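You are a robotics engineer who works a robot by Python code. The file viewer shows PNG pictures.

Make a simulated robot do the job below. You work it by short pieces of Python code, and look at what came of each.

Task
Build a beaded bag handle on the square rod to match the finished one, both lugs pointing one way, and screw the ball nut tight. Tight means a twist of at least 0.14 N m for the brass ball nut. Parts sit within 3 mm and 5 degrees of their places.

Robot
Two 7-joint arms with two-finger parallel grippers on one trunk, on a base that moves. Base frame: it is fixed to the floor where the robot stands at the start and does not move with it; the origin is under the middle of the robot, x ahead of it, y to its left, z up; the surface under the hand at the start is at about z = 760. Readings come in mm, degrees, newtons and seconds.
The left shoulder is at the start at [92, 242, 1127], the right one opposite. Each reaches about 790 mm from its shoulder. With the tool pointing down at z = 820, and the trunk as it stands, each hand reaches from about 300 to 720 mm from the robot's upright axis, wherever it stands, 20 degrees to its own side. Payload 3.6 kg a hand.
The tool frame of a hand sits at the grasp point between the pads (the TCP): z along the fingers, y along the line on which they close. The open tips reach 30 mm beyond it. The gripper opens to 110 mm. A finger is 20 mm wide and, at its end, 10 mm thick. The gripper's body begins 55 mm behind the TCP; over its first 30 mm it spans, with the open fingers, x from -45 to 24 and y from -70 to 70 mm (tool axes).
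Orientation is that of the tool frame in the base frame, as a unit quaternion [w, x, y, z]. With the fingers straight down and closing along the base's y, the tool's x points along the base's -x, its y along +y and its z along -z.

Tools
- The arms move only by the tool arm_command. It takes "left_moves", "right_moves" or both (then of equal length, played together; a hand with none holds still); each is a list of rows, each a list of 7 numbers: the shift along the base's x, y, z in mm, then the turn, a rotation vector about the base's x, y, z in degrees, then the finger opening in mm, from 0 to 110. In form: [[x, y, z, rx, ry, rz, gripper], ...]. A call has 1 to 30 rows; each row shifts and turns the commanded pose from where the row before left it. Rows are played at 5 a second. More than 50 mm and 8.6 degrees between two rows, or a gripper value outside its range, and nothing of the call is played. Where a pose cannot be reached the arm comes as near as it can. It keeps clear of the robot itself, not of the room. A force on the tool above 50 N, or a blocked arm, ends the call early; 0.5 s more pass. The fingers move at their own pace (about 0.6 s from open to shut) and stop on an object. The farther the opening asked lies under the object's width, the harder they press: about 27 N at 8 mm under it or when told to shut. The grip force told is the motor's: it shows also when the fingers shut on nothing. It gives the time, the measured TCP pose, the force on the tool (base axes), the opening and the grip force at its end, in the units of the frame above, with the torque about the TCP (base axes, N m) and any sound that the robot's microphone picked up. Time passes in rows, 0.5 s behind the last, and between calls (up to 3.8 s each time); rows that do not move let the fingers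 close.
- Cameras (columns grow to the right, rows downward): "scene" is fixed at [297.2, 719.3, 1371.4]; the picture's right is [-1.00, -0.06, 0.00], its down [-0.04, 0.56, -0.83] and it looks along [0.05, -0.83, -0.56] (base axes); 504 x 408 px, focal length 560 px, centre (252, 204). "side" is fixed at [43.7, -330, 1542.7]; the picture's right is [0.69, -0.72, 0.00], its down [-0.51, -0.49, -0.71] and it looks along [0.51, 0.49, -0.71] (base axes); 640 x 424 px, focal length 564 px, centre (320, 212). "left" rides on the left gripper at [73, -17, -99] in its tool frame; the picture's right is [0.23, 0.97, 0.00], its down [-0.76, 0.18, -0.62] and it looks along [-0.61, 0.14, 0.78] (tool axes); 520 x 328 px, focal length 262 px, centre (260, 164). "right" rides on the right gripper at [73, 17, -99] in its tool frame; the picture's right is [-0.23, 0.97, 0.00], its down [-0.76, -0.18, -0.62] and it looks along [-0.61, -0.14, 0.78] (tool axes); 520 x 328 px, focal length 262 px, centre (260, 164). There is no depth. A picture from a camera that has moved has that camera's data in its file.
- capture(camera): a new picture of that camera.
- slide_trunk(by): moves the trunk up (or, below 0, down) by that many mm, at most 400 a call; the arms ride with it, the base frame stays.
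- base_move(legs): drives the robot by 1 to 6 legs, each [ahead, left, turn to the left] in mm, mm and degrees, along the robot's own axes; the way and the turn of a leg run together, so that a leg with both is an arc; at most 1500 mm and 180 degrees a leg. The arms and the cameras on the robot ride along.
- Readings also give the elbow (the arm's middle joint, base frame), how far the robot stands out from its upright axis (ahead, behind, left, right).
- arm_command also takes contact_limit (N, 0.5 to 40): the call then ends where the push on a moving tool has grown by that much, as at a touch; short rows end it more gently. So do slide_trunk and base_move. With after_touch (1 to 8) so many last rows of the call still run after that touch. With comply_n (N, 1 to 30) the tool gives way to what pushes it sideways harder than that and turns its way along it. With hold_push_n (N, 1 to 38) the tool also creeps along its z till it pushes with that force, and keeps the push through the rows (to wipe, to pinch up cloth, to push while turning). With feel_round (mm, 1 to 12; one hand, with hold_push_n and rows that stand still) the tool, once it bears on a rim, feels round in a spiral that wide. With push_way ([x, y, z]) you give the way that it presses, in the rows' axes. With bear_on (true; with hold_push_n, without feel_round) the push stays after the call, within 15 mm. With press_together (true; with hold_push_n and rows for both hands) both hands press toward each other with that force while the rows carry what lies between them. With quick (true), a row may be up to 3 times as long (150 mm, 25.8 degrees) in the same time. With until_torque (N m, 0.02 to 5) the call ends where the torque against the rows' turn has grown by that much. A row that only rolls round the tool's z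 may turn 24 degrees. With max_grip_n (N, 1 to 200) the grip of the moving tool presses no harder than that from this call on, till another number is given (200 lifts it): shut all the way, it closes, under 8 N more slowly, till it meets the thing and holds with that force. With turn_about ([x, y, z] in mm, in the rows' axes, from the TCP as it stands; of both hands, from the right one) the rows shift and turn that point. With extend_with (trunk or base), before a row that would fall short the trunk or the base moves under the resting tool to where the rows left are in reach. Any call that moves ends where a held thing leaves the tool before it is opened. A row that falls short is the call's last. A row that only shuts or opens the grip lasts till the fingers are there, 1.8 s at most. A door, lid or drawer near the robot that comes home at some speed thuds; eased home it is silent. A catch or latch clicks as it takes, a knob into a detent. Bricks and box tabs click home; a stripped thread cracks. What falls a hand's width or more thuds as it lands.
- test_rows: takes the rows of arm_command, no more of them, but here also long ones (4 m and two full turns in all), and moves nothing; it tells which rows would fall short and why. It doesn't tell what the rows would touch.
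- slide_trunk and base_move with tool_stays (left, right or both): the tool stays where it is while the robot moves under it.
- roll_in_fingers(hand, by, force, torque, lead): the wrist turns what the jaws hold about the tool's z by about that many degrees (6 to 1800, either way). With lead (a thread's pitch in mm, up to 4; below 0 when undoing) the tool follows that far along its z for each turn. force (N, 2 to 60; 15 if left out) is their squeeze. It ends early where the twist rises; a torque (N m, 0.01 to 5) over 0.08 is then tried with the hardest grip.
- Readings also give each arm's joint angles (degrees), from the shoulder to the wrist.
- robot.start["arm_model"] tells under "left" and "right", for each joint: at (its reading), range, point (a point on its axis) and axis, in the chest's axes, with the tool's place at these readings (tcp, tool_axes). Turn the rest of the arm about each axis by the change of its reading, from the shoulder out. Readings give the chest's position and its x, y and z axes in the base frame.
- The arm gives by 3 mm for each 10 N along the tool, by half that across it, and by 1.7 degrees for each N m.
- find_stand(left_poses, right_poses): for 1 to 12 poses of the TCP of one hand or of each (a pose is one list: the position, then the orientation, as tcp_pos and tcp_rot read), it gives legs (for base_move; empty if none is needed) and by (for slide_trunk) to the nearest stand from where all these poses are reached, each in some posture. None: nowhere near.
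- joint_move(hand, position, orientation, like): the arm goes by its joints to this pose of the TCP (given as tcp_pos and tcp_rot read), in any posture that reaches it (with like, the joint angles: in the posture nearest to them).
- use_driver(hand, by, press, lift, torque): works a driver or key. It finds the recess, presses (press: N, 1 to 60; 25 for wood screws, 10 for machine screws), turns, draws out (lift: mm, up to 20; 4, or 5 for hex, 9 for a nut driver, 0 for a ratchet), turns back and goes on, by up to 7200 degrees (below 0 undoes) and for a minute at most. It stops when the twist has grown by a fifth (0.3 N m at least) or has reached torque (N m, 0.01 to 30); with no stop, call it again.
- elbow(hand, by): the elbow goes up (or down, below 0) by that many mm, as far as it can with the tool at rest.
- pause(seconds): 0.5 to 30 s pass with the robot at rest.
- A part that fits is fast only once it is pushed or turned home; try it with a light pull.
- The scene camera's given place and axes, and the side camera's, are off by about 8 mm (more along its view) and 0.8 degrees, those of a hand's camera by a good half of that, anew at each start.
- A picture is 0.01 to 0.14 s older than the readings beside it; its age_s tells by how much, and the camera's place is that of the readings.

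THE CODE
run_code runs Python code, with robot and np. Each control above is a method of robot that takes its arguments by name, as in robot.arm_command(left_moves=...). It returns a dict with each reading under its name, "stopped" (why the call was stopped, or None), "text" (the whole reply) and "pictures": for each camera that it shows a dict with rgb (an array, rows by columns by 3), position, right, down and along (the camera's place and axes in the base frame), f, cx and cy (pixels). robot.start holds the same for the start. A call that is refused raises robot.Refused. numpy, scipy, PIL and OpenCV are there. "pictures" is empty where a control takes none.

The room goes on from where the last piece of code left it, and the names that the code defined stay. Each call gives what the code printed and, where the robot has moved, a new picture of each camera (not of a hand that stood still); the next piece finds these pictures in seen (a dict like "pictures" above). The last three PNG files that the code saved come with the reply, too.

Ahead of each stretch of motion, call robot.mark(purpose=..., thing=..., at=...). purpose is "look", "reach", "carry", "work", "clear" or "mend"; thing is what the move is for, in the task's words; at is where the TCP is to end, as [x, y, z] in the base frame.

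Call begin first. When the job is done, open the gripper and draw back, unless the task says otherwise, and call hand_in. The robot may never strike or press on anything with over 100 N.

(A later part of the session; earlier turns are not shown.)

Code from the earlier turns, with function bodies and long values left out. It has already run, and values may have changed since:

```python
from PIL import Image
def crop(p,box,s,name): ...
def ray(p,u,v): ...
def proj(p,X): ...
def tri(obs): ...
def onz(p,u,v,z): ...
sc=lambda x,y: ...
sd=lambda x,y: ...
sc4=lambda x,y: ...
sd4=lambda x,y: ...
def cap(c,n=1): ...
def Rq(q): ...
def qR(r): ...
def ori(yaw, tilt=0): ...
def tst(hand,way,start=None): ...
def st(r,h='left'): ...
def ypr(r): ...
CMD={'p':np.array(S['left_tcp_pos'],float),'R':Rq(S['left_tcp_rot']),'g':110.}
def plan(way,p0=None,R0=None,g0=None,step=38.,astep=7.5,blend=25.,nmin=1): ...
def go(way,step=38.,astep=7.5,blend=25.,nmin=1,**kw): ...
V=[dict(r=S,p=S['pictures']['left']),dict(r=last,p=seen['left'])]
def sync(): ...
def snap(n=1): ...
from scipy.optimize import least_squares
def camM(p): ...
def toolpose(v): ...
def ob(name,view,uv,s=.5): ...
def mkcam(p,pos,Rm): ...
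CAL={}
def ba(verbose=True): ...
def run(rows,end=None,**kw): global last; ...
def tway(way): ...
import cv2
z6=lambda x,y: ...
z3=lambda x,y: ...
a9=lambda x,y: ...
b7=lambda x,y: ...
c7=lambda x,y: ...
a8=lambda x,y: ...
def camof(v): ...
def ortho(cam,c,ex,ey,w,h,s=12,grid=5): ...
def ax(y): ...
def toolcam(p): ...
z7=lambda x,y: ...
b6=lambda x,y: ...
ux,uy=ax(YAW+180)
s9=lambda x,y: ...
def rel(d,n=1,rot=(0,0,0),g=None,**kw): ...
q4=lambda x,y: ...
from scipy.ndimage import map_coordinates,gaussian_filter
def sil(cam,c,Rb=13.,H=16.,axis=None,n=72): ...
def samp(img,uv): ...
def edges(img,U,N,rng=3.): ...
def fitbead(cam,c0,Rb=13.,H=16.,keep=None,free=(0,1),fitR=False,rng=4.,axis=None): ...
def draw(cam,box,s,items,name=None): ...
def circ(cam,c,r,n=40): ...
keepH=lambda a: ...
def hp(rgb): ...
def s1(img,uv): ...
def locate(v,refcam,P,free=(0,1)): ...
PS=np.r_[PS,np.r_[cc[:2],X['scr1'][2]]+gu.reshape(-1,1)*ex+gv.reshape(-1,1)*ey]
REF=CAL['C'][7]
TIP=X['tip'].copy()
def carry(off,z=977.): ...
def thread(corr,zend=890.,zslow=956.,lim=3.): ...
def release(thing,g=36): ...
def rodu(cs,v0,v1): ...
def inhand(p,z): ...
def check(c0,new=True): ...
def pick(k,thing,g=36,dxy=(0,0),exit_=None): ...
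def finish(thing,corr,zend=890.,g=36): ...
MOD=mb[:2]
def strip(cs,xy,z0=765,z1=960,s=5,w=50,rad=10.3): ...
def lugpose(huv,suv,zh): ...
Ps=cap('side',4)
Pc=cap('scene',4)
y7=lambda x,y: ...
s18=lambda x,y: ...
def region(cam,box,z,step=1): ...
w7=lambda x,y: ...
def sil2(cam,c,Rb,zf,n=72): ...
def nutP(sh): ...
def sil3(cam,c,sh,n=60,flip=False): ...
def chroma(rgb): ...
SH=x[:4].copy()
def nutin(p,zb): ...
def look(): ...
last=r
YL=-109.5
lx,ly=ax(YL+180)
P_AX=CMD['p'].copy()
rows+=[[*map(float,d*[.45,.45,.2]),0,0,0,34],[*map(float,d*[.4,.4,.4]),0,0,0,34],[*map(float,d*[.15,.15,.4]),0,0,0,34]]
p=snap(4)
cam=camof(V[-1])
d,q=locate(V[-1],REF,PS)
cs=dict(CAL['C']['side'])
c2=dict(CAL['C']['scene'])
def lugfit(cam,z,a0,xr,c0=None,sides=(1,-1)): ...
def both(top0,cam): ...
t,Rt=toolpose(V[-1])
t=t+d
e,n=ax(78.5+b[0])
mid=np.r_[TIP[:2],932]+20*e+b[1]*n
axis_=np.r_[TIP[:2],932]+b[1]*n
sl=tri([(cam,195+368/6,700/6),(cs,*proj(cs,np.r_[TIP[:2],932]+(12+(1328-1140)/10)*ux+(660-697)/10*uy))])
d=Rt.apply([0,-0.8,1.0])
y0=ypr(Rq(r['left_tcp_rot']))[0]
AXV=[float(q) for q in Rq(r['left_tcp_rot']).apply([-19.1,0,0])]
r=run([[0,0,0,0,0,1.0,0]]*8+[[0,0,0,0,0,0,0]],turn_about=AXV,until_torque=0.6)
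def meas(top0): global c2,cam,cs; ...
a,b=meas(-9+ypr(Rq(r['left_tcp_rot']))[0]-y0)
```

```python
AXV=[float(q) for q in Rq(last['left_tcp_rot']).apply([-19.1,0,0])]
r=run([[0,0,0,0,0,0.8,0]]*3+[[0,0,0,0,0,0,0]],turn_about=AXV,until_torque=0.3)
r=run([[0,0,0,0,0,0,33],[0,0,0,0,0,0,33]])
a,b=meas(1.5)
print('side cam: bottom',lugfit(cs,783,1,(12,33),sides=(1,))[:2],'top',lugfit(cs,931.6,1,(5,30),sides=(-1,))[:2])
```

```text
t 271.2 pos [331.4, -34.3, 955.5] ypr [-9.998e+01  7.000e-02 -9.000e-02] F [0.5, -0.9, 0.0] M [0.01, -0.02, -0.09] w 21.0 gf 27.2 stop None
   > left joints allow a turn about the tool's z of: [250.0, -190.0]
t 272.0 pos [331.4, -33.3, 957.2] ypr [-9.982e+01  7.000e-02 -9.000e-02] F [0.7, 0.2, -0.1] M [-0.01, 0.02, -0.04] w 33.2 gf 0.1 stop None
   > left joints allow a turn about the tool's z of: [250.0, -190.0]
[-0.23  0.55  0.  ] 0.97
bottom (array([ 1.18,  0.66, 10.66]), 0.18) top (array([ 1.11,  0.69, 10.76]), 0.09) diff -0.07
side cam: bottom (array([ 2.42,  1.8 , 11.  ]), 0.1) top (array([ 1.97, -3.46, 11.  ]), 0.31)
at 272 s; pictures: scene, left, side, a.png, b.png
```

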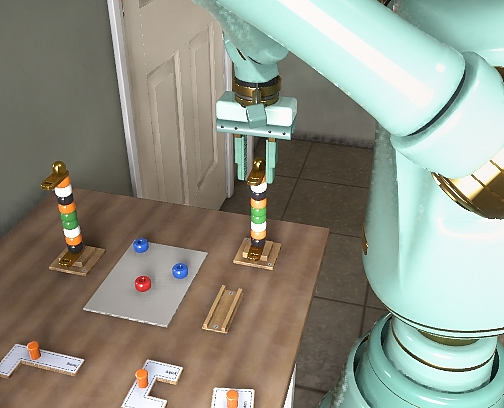

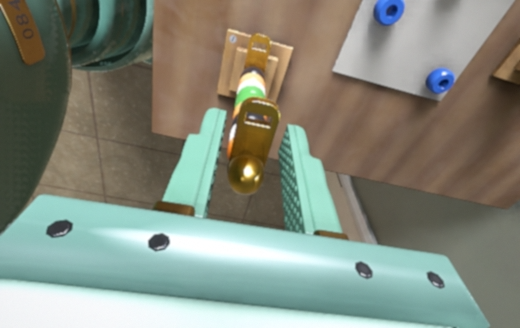

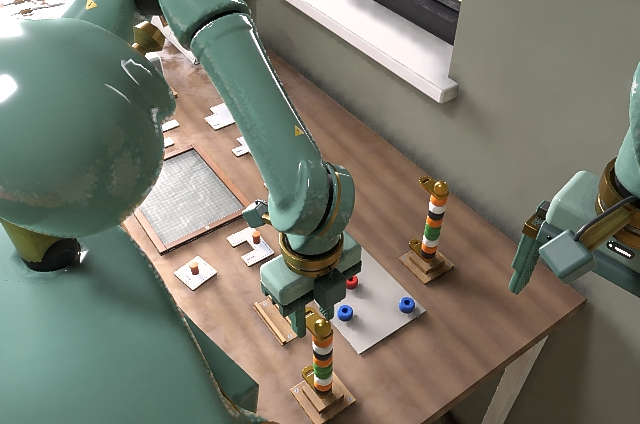

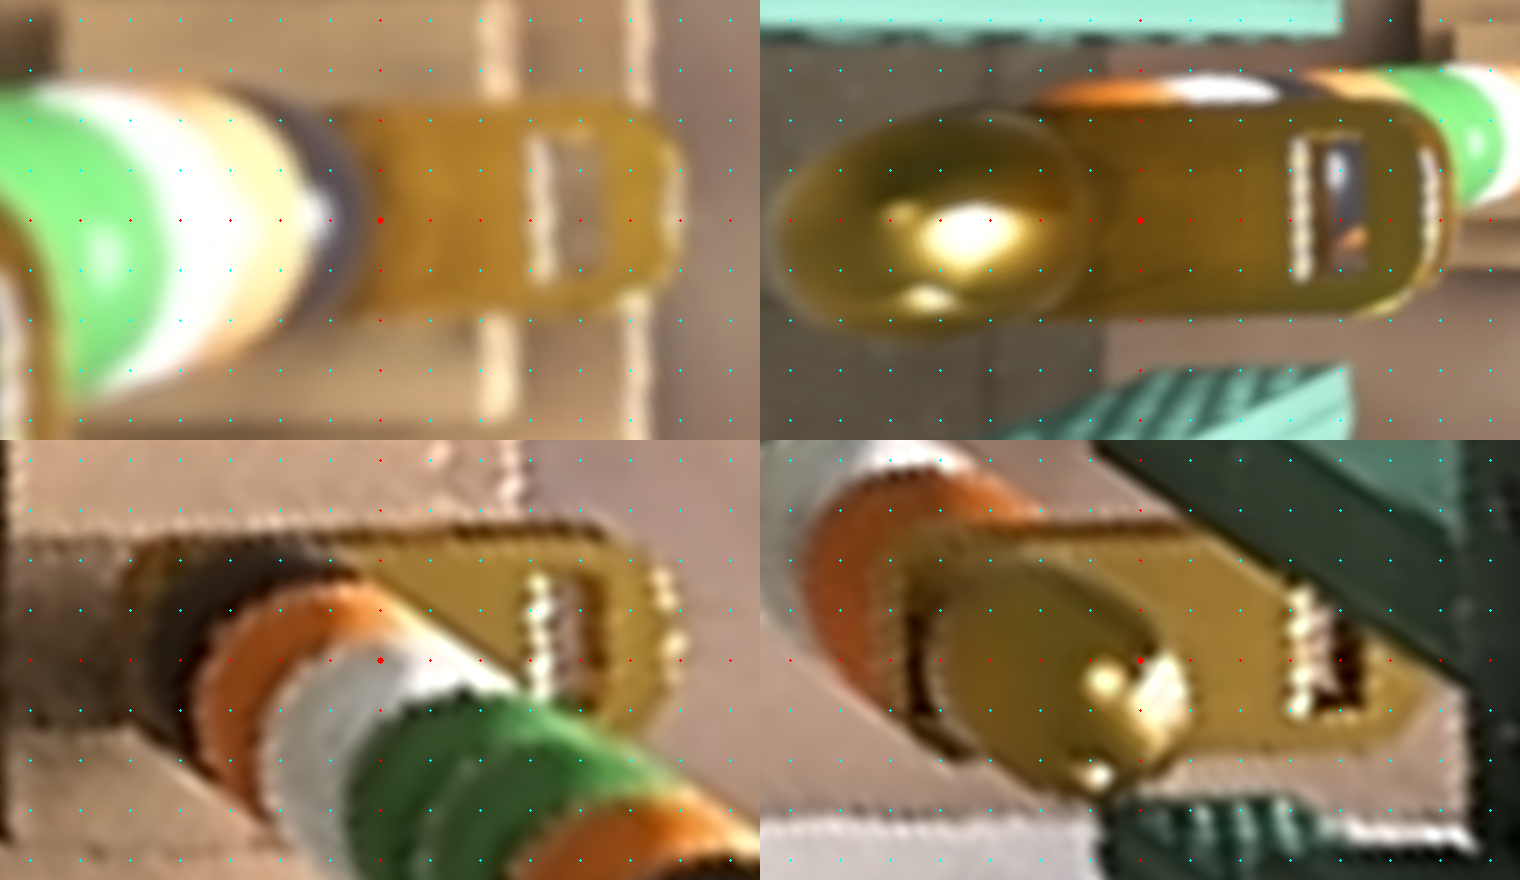

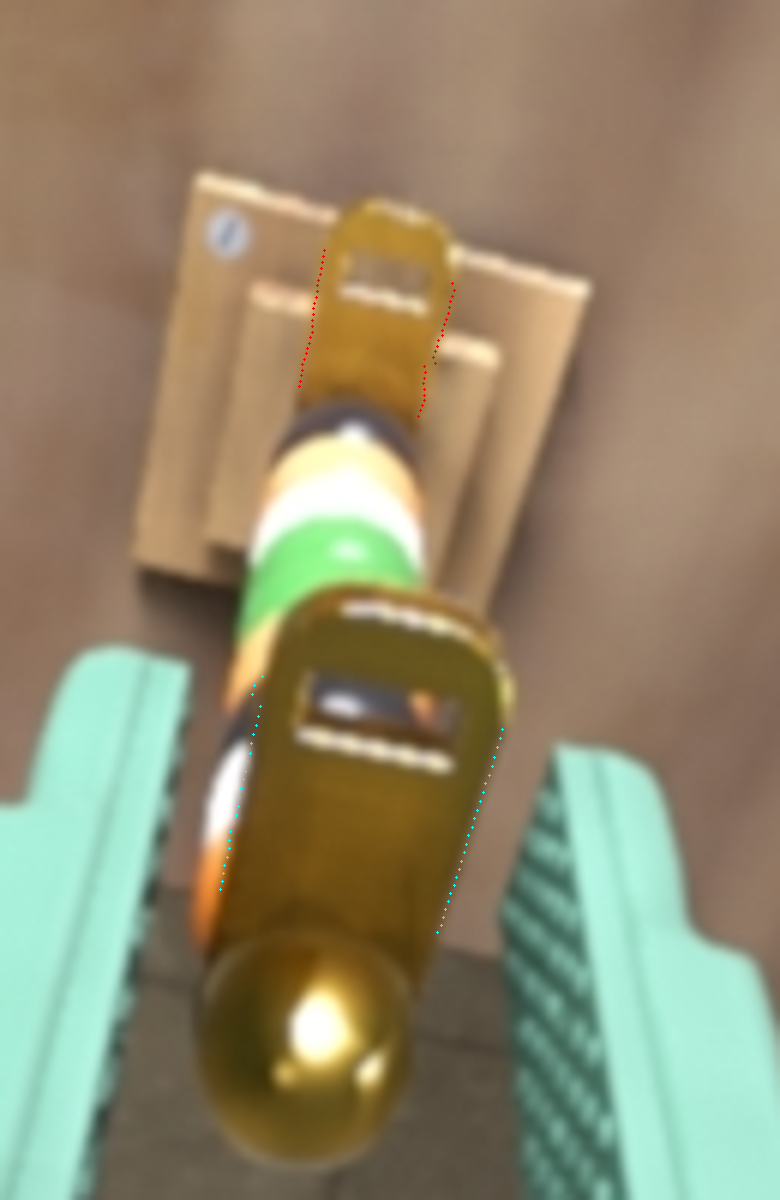

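```python
tc=toolcam(V[-1]['p']); t,Rt=toolpose(V[-1])
ext=np.array([925/6,1167/6,195+195/6,195+415/6]); zb=25.0
def f(x):
    U=sil3(tc,np.r_[x[:2],zb],SH,flip=True)[0]; return np.array([U[:,1].min()-x[2],U[:,1].max()+x[2],U[:,0].min()-x[3],U[:,0].max()+x[3]])-ext
x=least_squares(f,[-19,0,0,0]).x; print(x)
d=Rt.apply([x[0]+.1,x[1]+.3,0])*[1,1,0]+[0,0,8.]
robot.mark(purpose='work',thing='ball nut',at=[float(q) for q in t+d])
rows=[[*map(float,d*[.2,.2,.6]),0,0,0,33],[*map(float,d*[.5,.5,.4]),0,0,0,33],[*map(float,d*[.3,.3,0]),0,0,0,33],[0,0,0,0,0,0,33],[0,0,0,0,0,0,0],[0,0,0,0,0,0,0]]
r=run(rows); y0=ypr(Rq(r['left_tcp_rot']))[0]
r=run([[0,0,0,0,0,-0.8,0]]*9,until_torque=0.18); print('turned',y0-ypr(Rq(r['left_tcp_rot']))[0])
a,b=meas(-1.5)
```

```text
[-21.86267699   0.16763378   1.20661848   0.94159283]
t 273.7 pos [328.2, -54.8, 963.6] ypr [-99.98   0.22  -0.26] F [-0.1, 1.0, 0.8] M [0.01, 0.05, 0.0] w 19.2 gf 27.5 stop None
   > left joints allow a turn about the tool's z of: [250.0, -180.0]
t 275.7 pos [328.0, -54.4, 963.6] ypr [-106.58    0.3    -0.21] F [0.3, -0.3, -0.4] M [0.02, -0.05, 0.12] w 18.7 gf 26.7 stop None
   > left joints allow a turn about the tool's z of: [240.0, -190.0]
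turned 6.602876606022917
[-0.76  0.42  0.  ] 0.962
bottom (array([-2.17,  0.28, 10.84]), 0.13) top (array([-2.83,  0.77, 10.58]), 0.09) diff -0.66
at 276 s; pictures: scene, left, side, a.png, b.png
```

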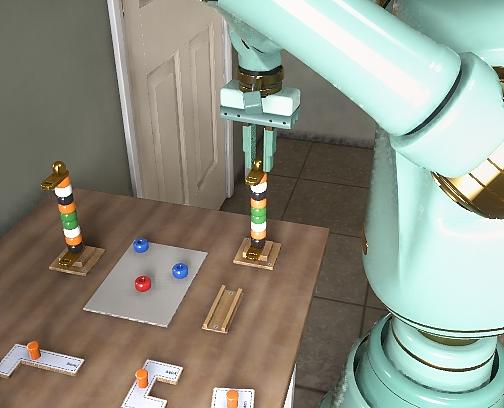

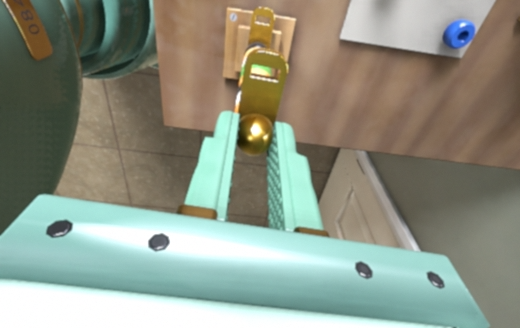

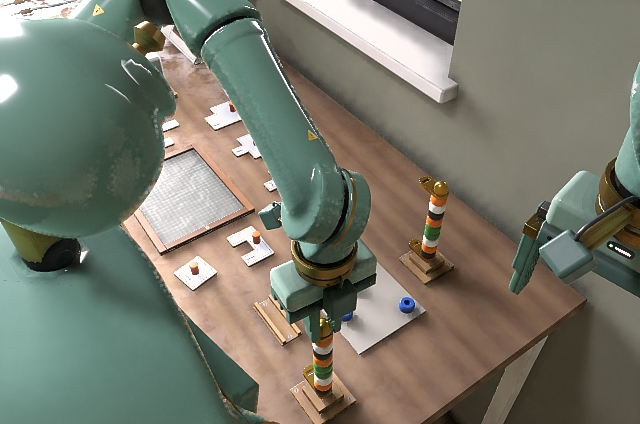

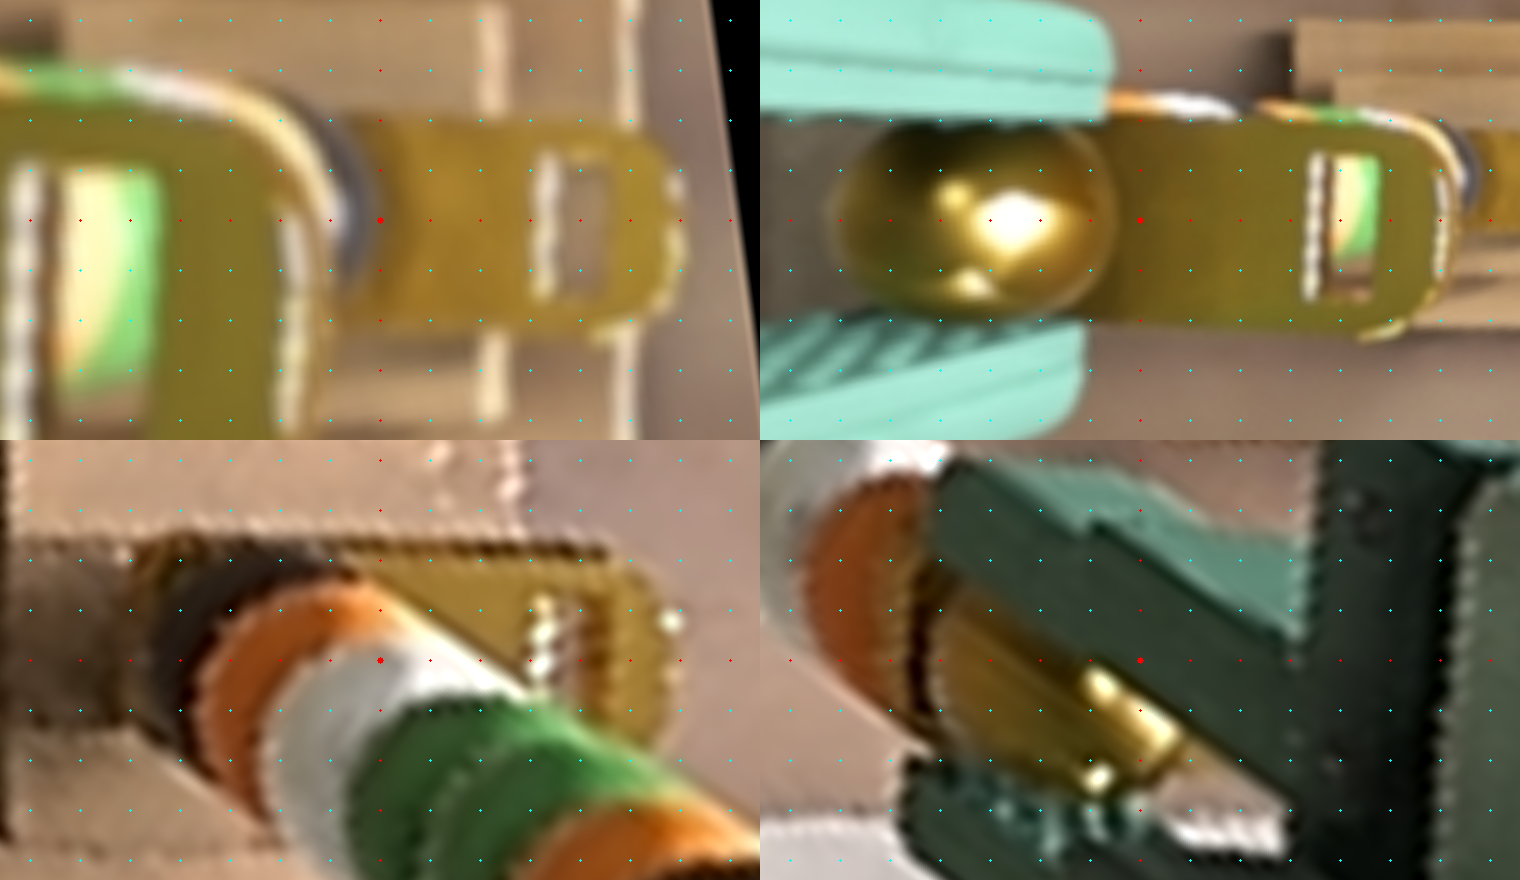

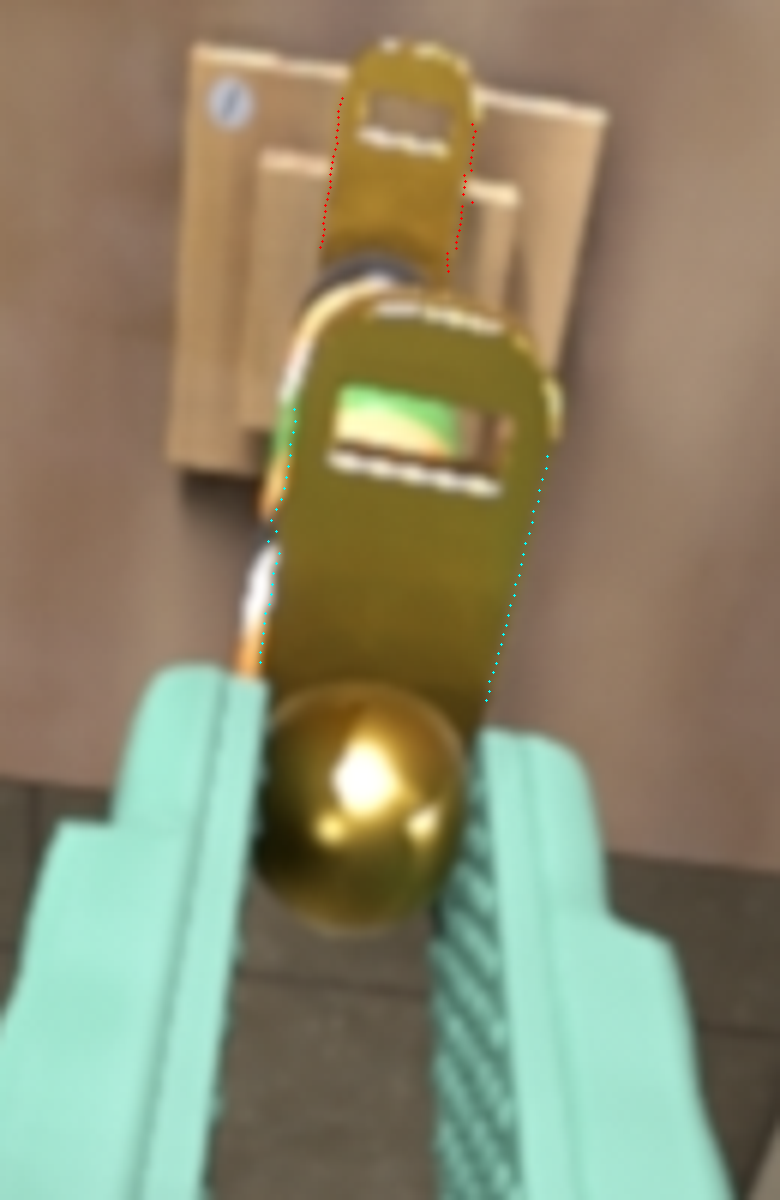

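```python
r=run([[0,0,0,0,0,-1.0,0]]*3,until_torque=0.15); print('turned',y0-ypr(Rq(r['left_tcp_rot']))[0])
a,b=meas(-3)
```

```text
t 276.5 pos [328.5, -55.2, 963.4] ypr [-109.29    0.33   -0.47] F [-1.2, -0.2, 0.9] M [0.01, 0.06, 0.11] w 18.7 gf 27.0 stop None
   > left joints allow a turn about the tool's z of: [240.0, -190.0]
turned 9.306873058619175
[-0.22  0.41  0.  ] 0.949
bottom (array([-3.01,  0.52, 10.7 ]), 0.19) top (array([-5.61,  0.85, 11.26]), 0.15) diff -2.6
at 276 s; pictures: scene, side, a.png, b.png
```

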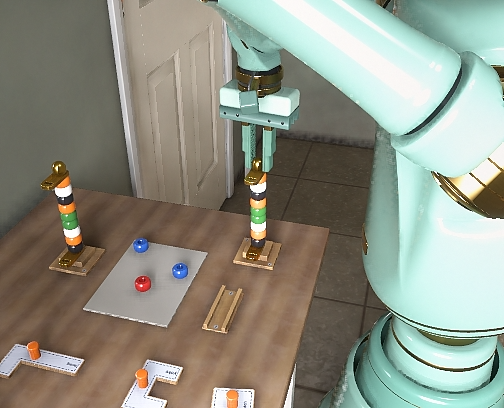

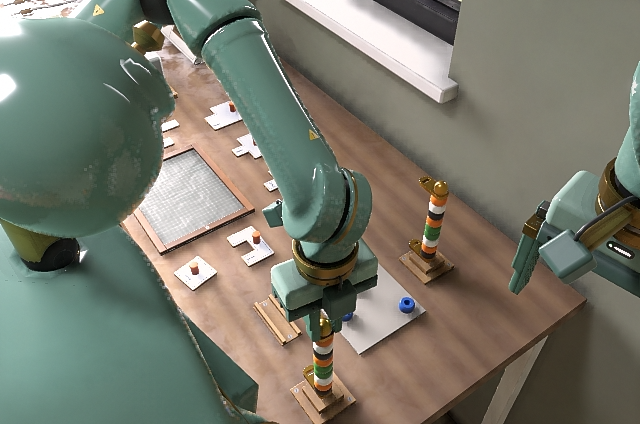

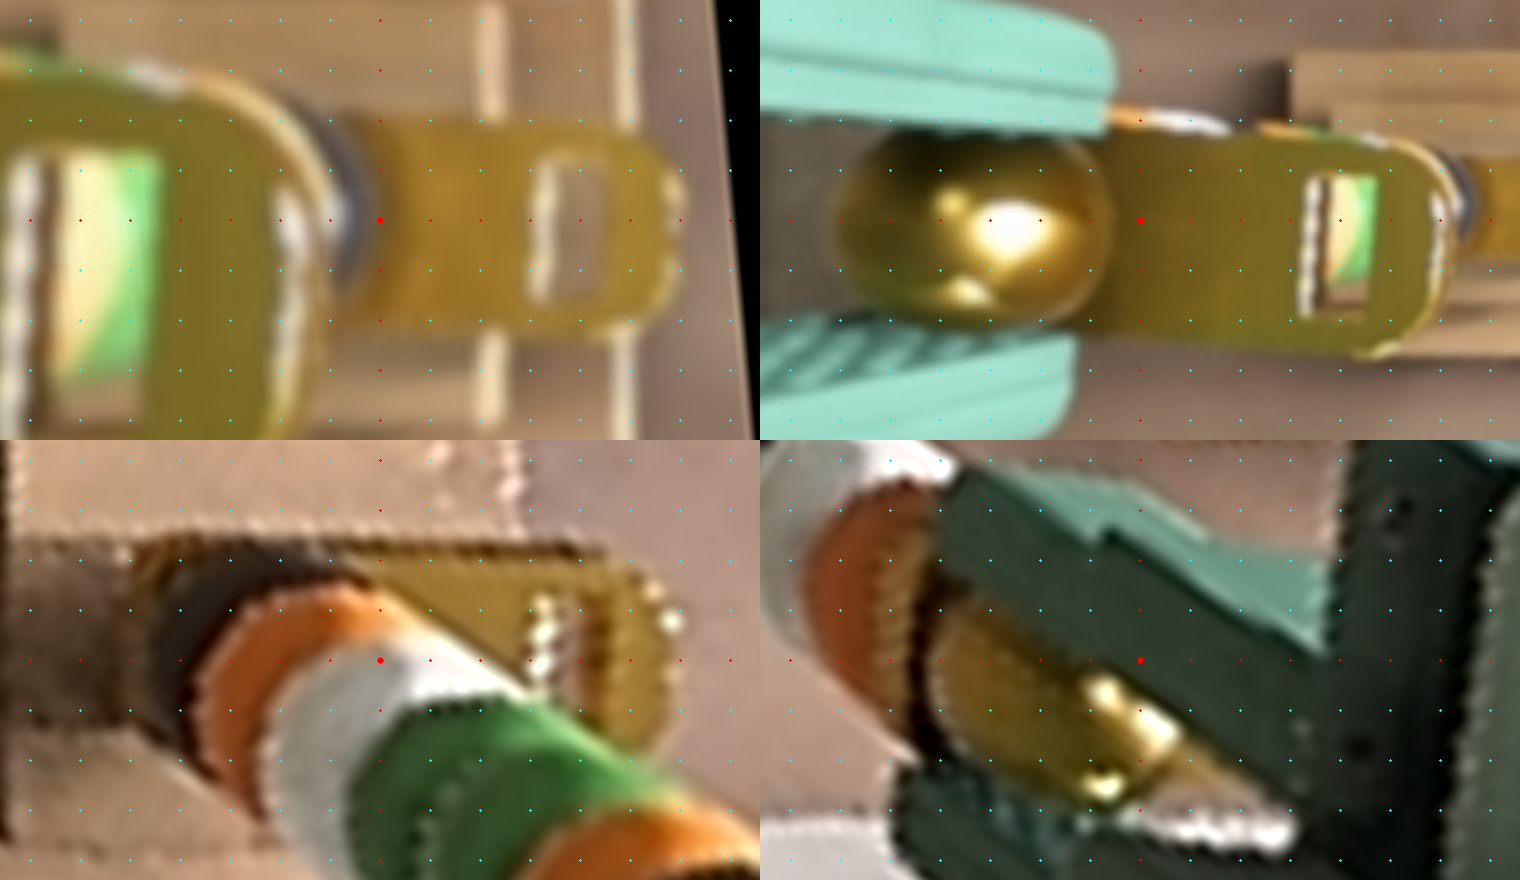

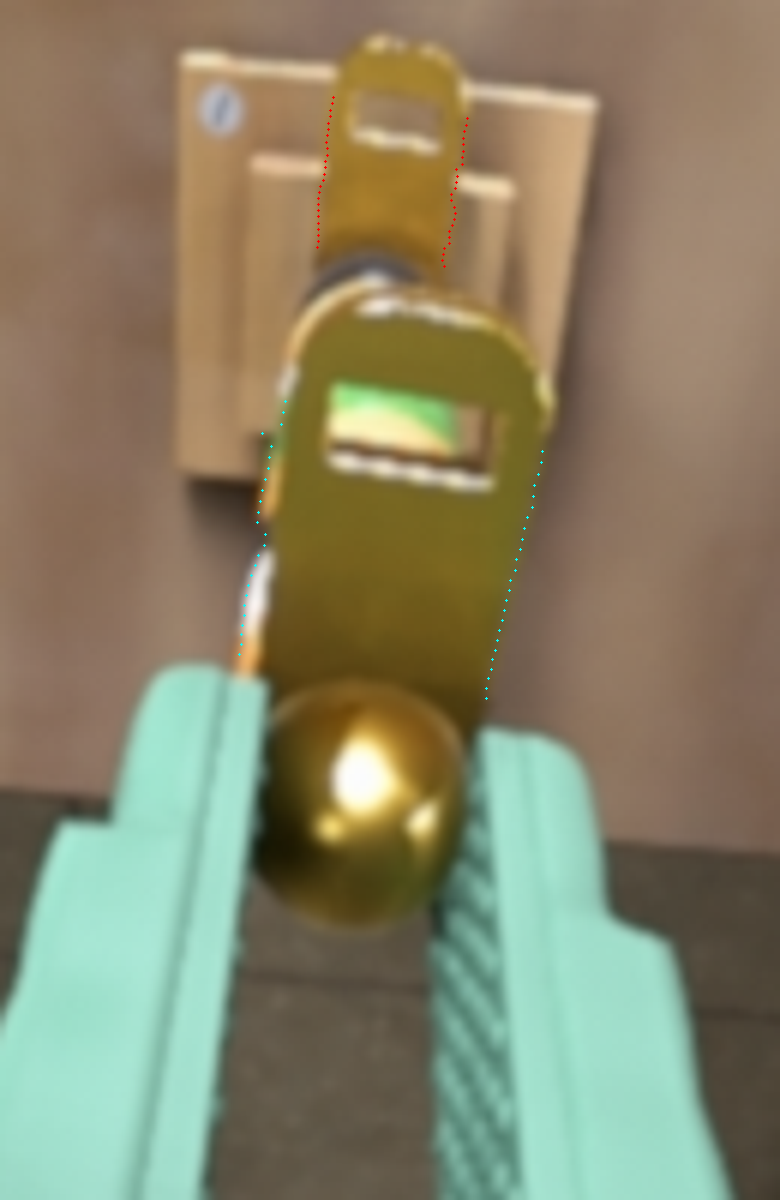

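```python
sB=dict(CAL['C']['side']); sB['rgb']=Ps['rgb']; cB=dict(CAL['C']['scene']); cB['rgb']=Pc['rgb']
def strip2(cs,xy,z0=770,z1=960,s=5,w=44,rad=11.):
    v=cs['position'][:2]-xy; v/=np.linalg.norm(v); e=np.array([-v[1],v[0],0])
    return ortho(cs,np.r_[xy+v*rad,(z0+z1)/2],e,[0,0,1],w,z1-z0,s,grid=0),e
def bounds(cs,xy):
    im,e=strip2(cs,xy); f=gaussian_filter(im.astype(float),(2,2,0)); out=[]
    for k in (1,2,3,5,6,7,8):
        z=783+16*k; y=int((960-z)*5); band=f[:,95:125].mean(1); g=np.linalg.norm(np.gradient(band,axis=0),axis=1); j=y-22+g[y-22:y+22].argmax(); out.append(round(960-(j+.5)/5,1))
    lat=[]
    for k in (2,4,5,7):
        y=int((960-(783+16*k+11))*5); row=f[y-8:y+8].mean(0); g=np.linalg.norm(np.gradient(row,axis=0),axis=1)
        lat.append(round(((25+g[25:65].argmax()+155+g[155:195].argmax())/2+.5-110)/5,1))
    return out,lat,im
ims=[]
for nm,cm,xy in (('scene before',cB,TIP[:2]),('scene now',c2,TIP[:2]),('scene model',c2,MOD),('side before',sB,TIP[:2]),('side now',cs,TIP[:2]),('side model',cs,MOD)):
    o,l,im=bounds(cm,xy); print(nm,o,l); ims.append(im)
im=np.hstack(ims)
for z in range(780,960,10): cv2.line(im,(0,(960-z)*5),(20,(960-z)*5),(255,255,0),1); cv2.putText(im,str(z),(22,(960-z)*5+4),0,.35,(255,255,0),1)
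Image.fromarray(im).save('a.png')
```

```text
scene before [np.float64(794.7), np.float64(815.7), np.float64(831.9), np.float64(861.7), np.float64(879.1), np.float64(894.5), np.float64(909.9)] [np.float64(0.6), np.float64(0.2), np.float64(0.2), np.float64(1.3)]
scene now [np.float64(794.7), np.float64(815.7), np.float64(831.9), np.float64(860.1), np.float64(877.5), np.float64(892.9), np.float64(909.7)] [np.float64(0.6), np.float64(0.0), np.float64(-0.7), np.float64(-1.1)]
scene model [np.float64(799.9), np.float64(815.3), np.float64(831.5), np.float64(861.5), np.float64(879.5), np.float64(894.9), np.float64(911.3)] [np.float64(0.2), np.float64(0.1), np.float64(-1.0), np.float64(-0.1)]
side before [np.float64(796.1), np.float64(812.7), np.float64(829.9), np.float64(860.9), np.float64(878.5), np.float64(893.9), np.float64(911.1)] [np.float64(0.9), np.float64(1.6), np.float64(1.6), np.float64(0.8)]
side now [np.float64(796.1), np.float64(810.9), np.float64(829.7), np.float64(862.1), np.float64(879.7), np.float64(893.9), np.float64(911.1)] [np.float64(0.1), np.float64(0.7), np.float64(1.8), np.float64(0.9)]
side model [np.float64(799.1), np.float64(815.5), np.float64(831.5), np.float64(863.3), np.float64(879.9), np.float64(895.3), np.float64(911.5)] [np.float64(0.6), np.float64(0.0), np.float64(-0.6), np.float64(0.4)]
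at 276 s; pictures: a.png
```

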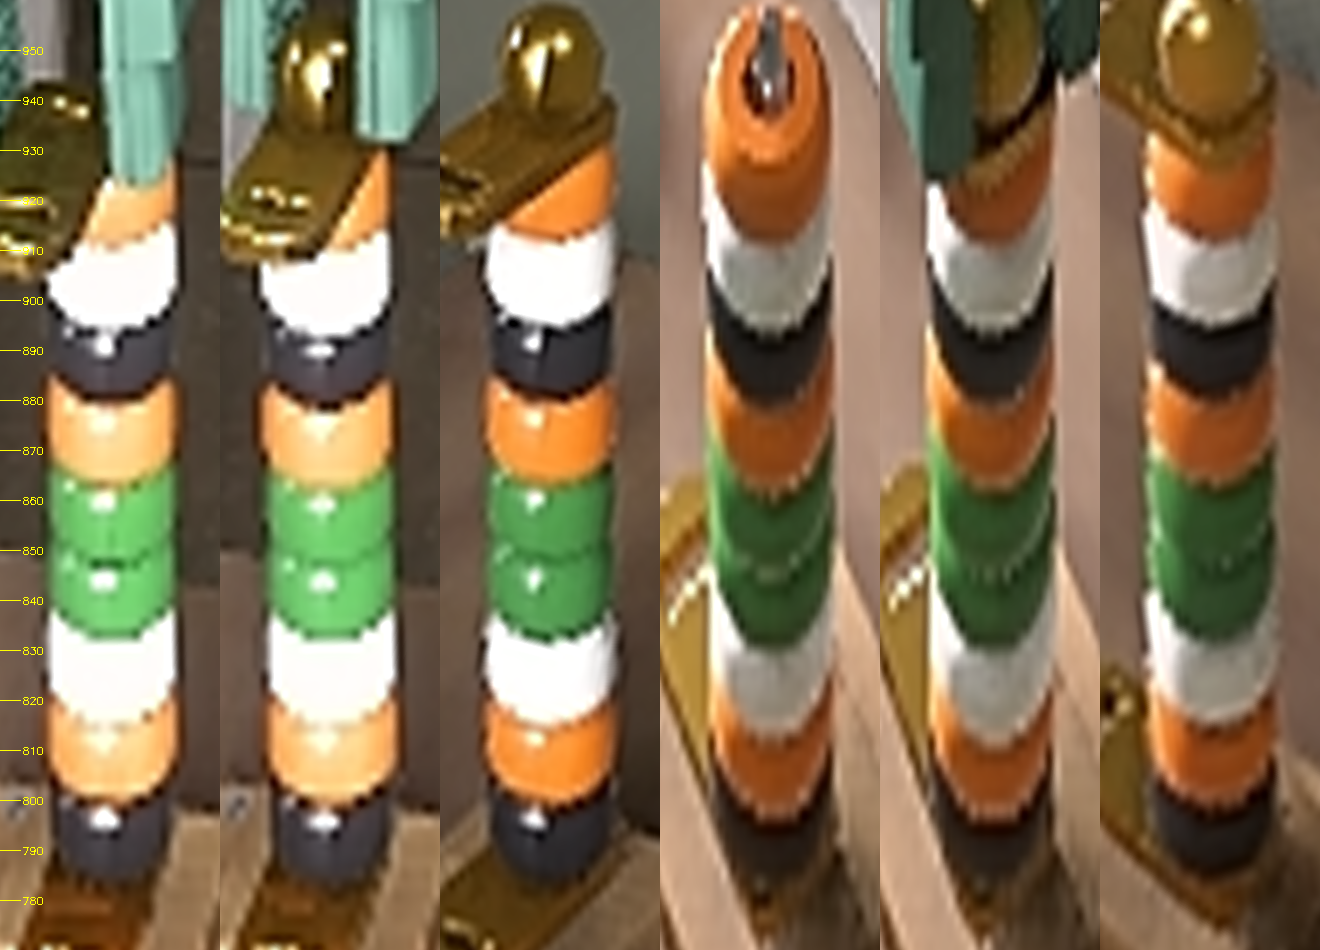

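```python
CURVE=[]
def twist(deg,per=1.5,lim=0.2):
    n=int(round(deg/per)); r=run([[0,0,0,0,0,-per,0]]*n,until_torque=lim)
    CURVE.append((round(y0-ypr(Rq(r['left_tcp_rot']))[0],1),r['left_moment'][2],bool(r['stopped']))); return r
r=twist(6); a,b=meas(-8)
if not r['stopped'] and r['left_moment'][2]<0.22:
    r=twist(9); a,b=meas(-8.5)
print(CURVE)
```

```text
t 277.5 pos [328.1, -54.9, 963.4] ypr [-1.1532e+02  3.0000e-02 -2.5000e-01] F [-0.2, 1.3, -1.5] M [0.01, -0.01, 0.25] w 18.7 gf 27.1 stop None
   > left joints allow a turn about the tool's z of: [240.0, -200.0]
[-0.32  0.36  0.  ] 0.921
bottom (array([-2.3 ,  0.32, 10.65]), 0.11) top (array([-6.1 , -0.37, 10.79]), 0.26) diff -3.8
[(np.float64(15.3), 0.25, False)]
at 277 s; pictures: scene, left, side, a.png, b.png
```

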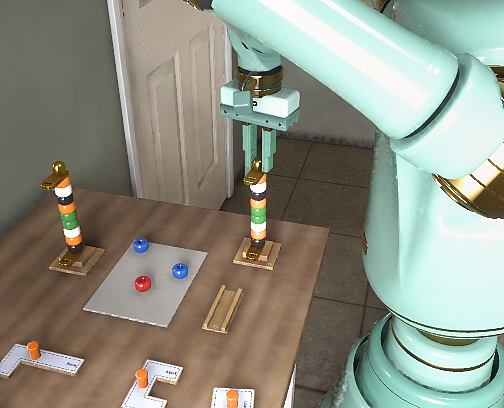

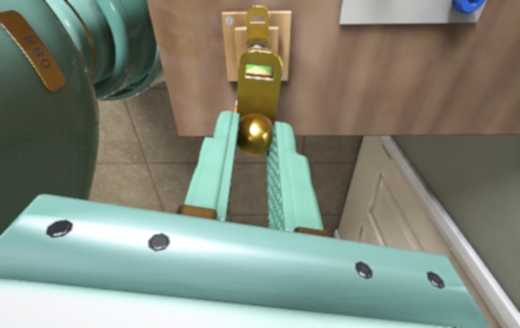

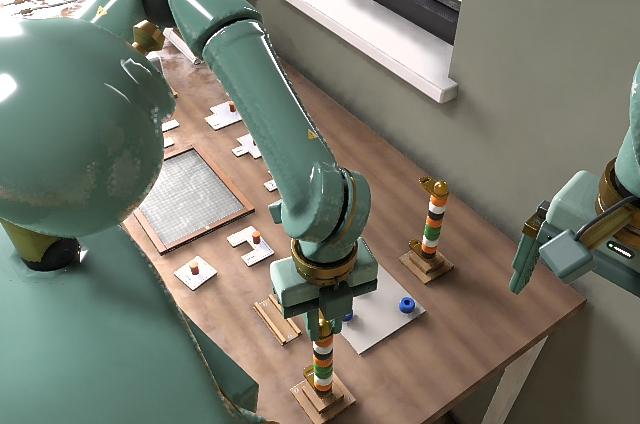

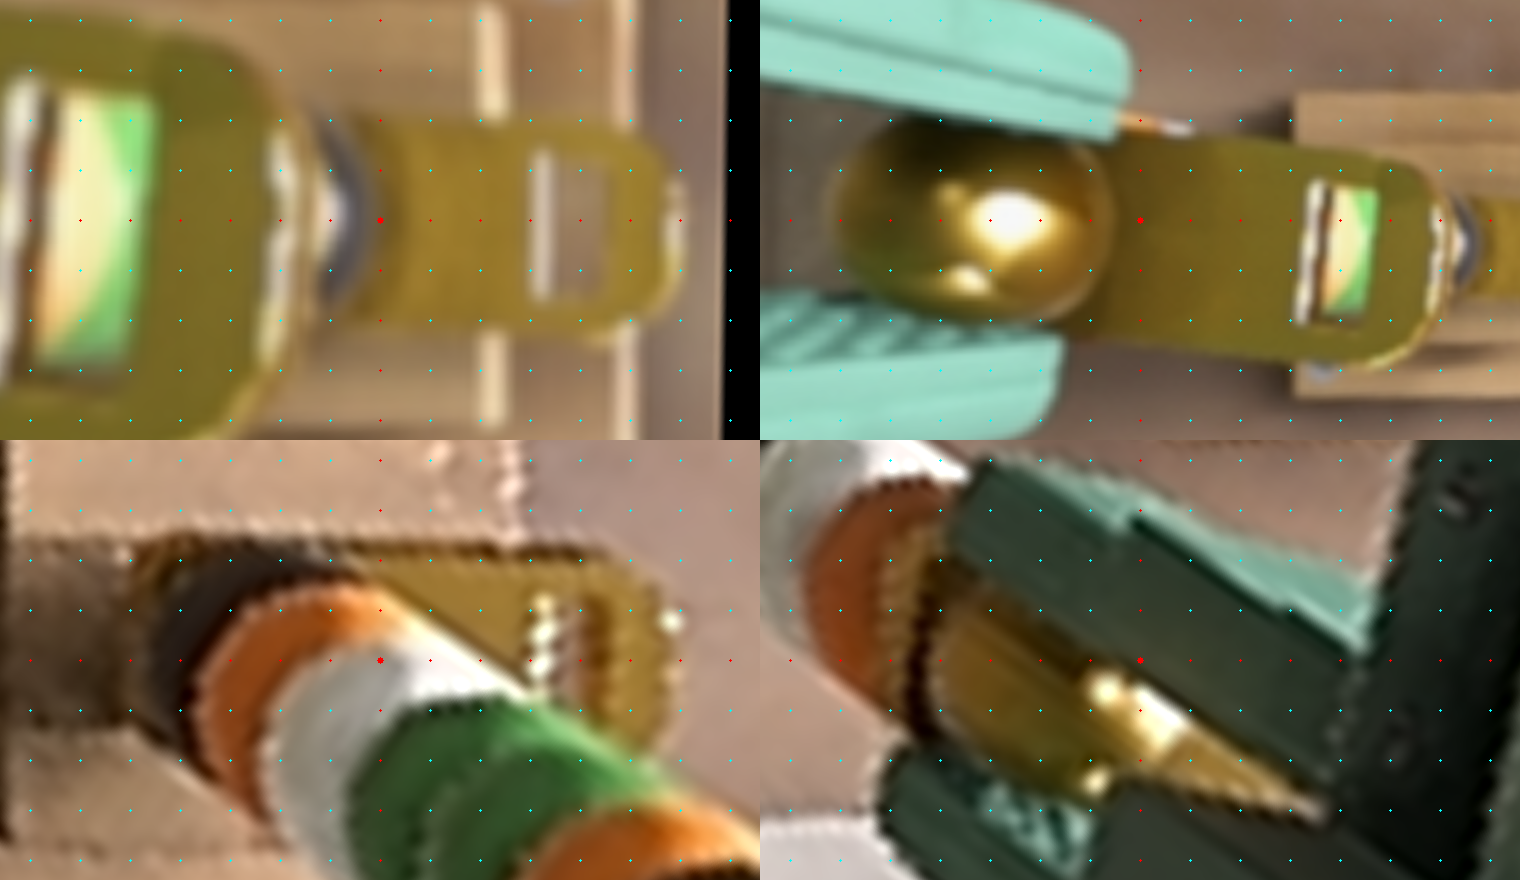

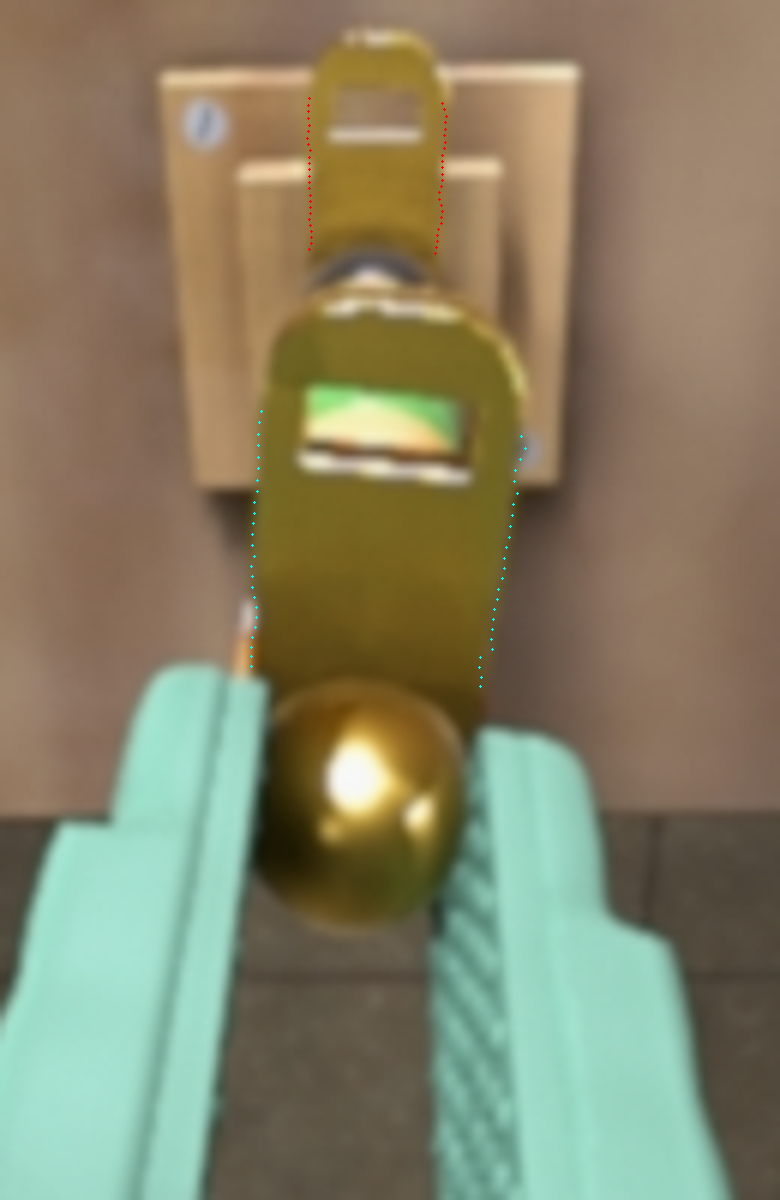

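```python
r=run([[0,0,0,0,0,0,33],[0,0,0,0,0,0,33]])
a,b=meas(-6.5)
```

```text
t 278.2 pos [327.9, -56.3, 964.8] ypr [-1.1599e+02  9.0000e-02 -3.5000e-01] F [0.5, 0.6, 0.2] M [0.03, 0.0, 0.01] w 32.5 gf 0.0 stop None
   > left joints allow a turn about the tool's z of: [240.0, -200.0]
[0.02 1.23 0.  ] 0.901
bottom (array([-1.550e+00,  1.000e-02,  1.072e+01]), 0.12) top (array([-5.86, -0.03, 10.85]), 0.1) diff -4.31
at 278 s; pictures: scene, left, side, a.png, b.png
```

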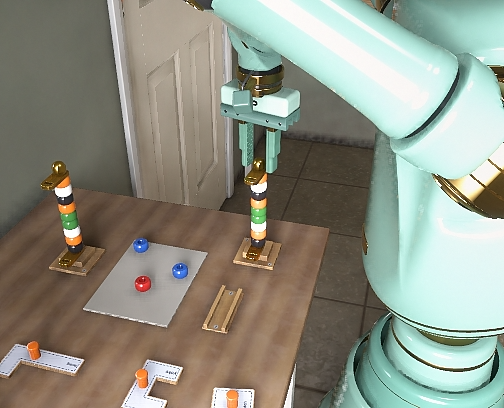

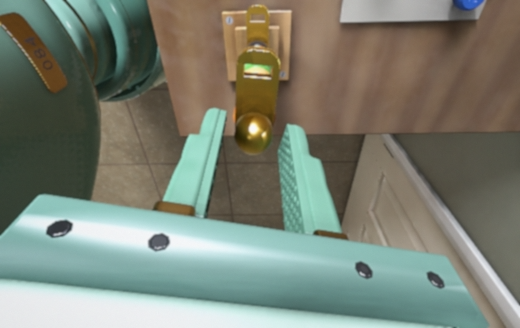

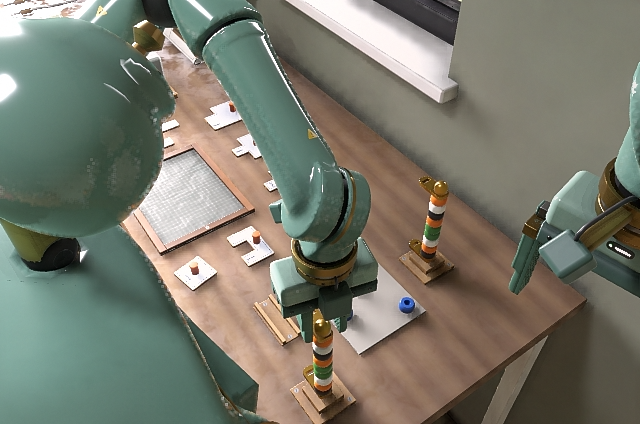

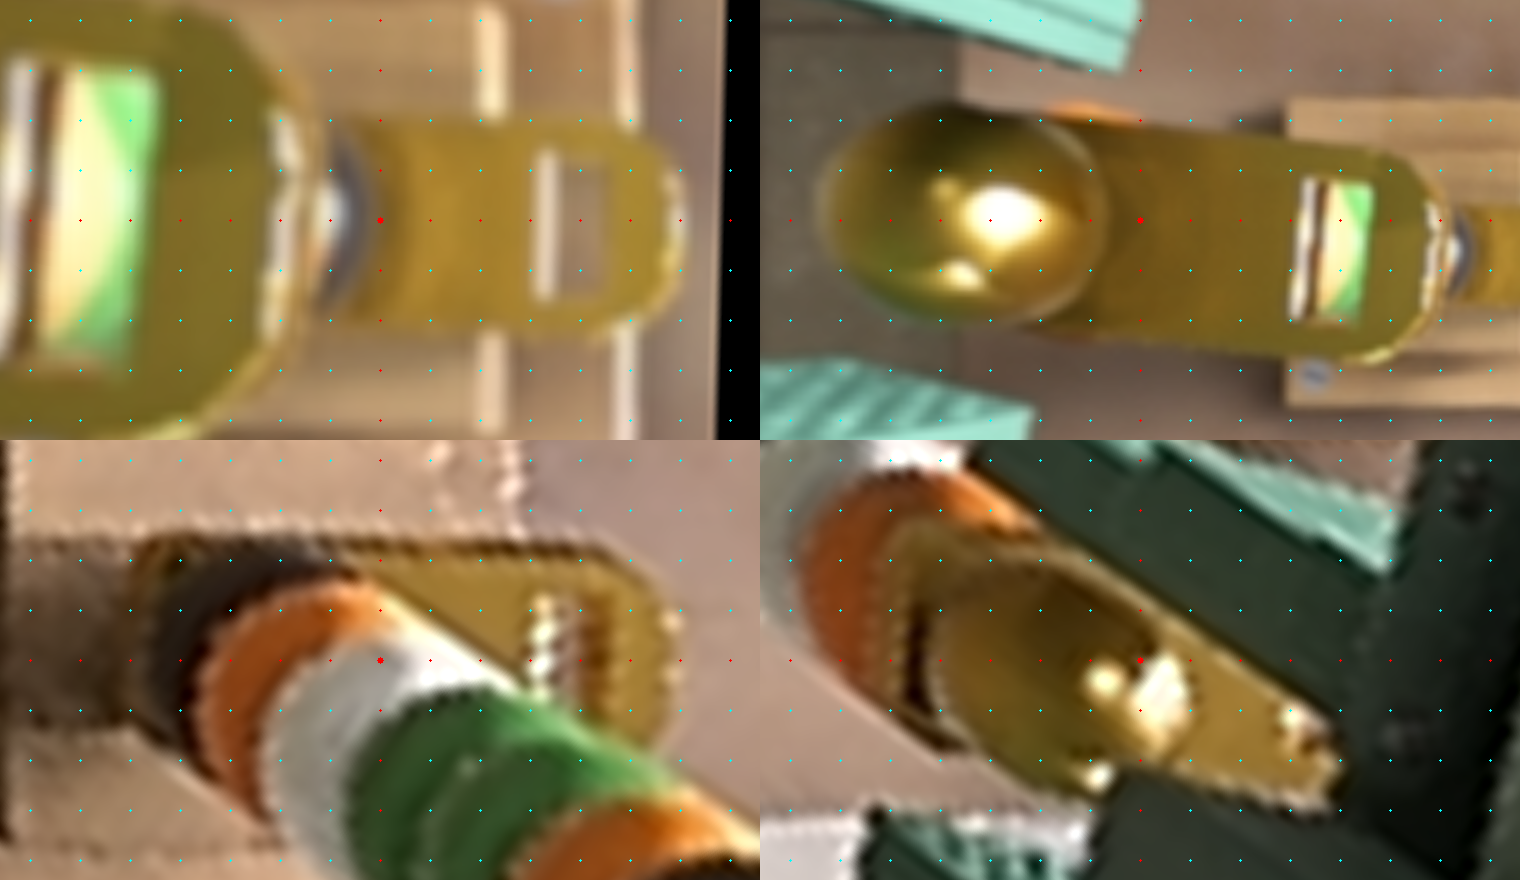

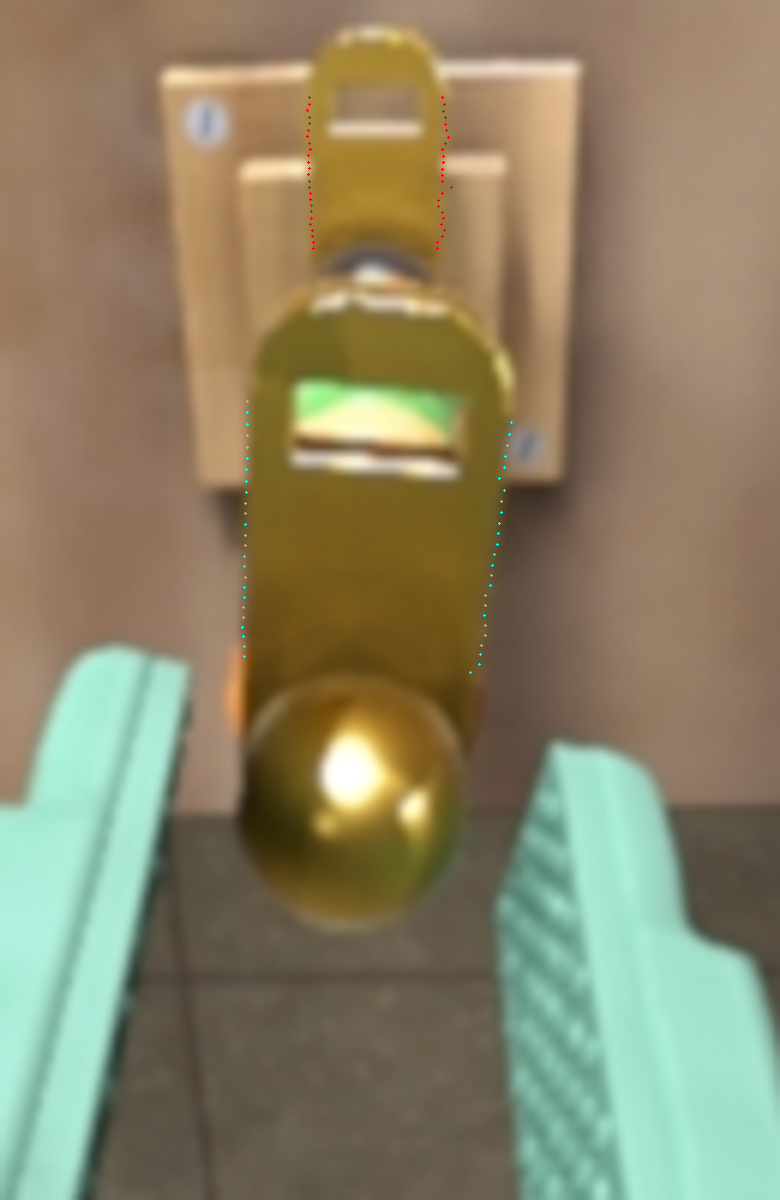

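```python
robot.mark(purpose='work',thing='ball nut',at=[328,-55,963.5])
d=Rq(last['left_tcp_rot']).apply([0,-0.4,0])*[1,1,0]
r=run([[*map(float,d),0,0,0,0],[0,0,0,0,0,0,0]])
y0=ypr(Rq(r['left_tcp_rot']))[0]; CURVE=[]
def twist(deg,per=3.,lim=0.2):
    n=int(round(deg/per)); r=run([[0,0,0,0,0,-per,0]]*n,until_torque=lim)
    CURVE.append((round(float((y0-ypr(Rq(r['left_tcp_rot']))[0])%360),1),r['left_moment'][2],bool(r['stopped']))); return r
r=twist(45,lim=0.42)
print(CURVE)
look()
```

```text
t 279.6 pos [327.7, -55.8, 964.6] ypr [-1.1599e+02 -1.0000e-01 -6.0000e-02] F [1.2, -1.1, 0.7] M [-0.11, -0.09, 0.02] w 19.0 gf 26.9 stop None
   > left joints allow a turn about the tool's z of: [240.0, -200.0]
t 283.3 pos [327.7, -55.9, 964.4] ypr [-160.42    0.3    -0.41] F [0.1, 0.3, 0.7] M [0.01, -0.02, 0.24] w 19.0 gf 27.5 stop None
   > left joints allow a turn about the tool's z of: [190.0, -240.0]
[(44.4, 0.24, False)]
cam-derived [325.7 -54.9 963.4]
at 283 s; pictures: scene, left, side, a.png, b.png
```

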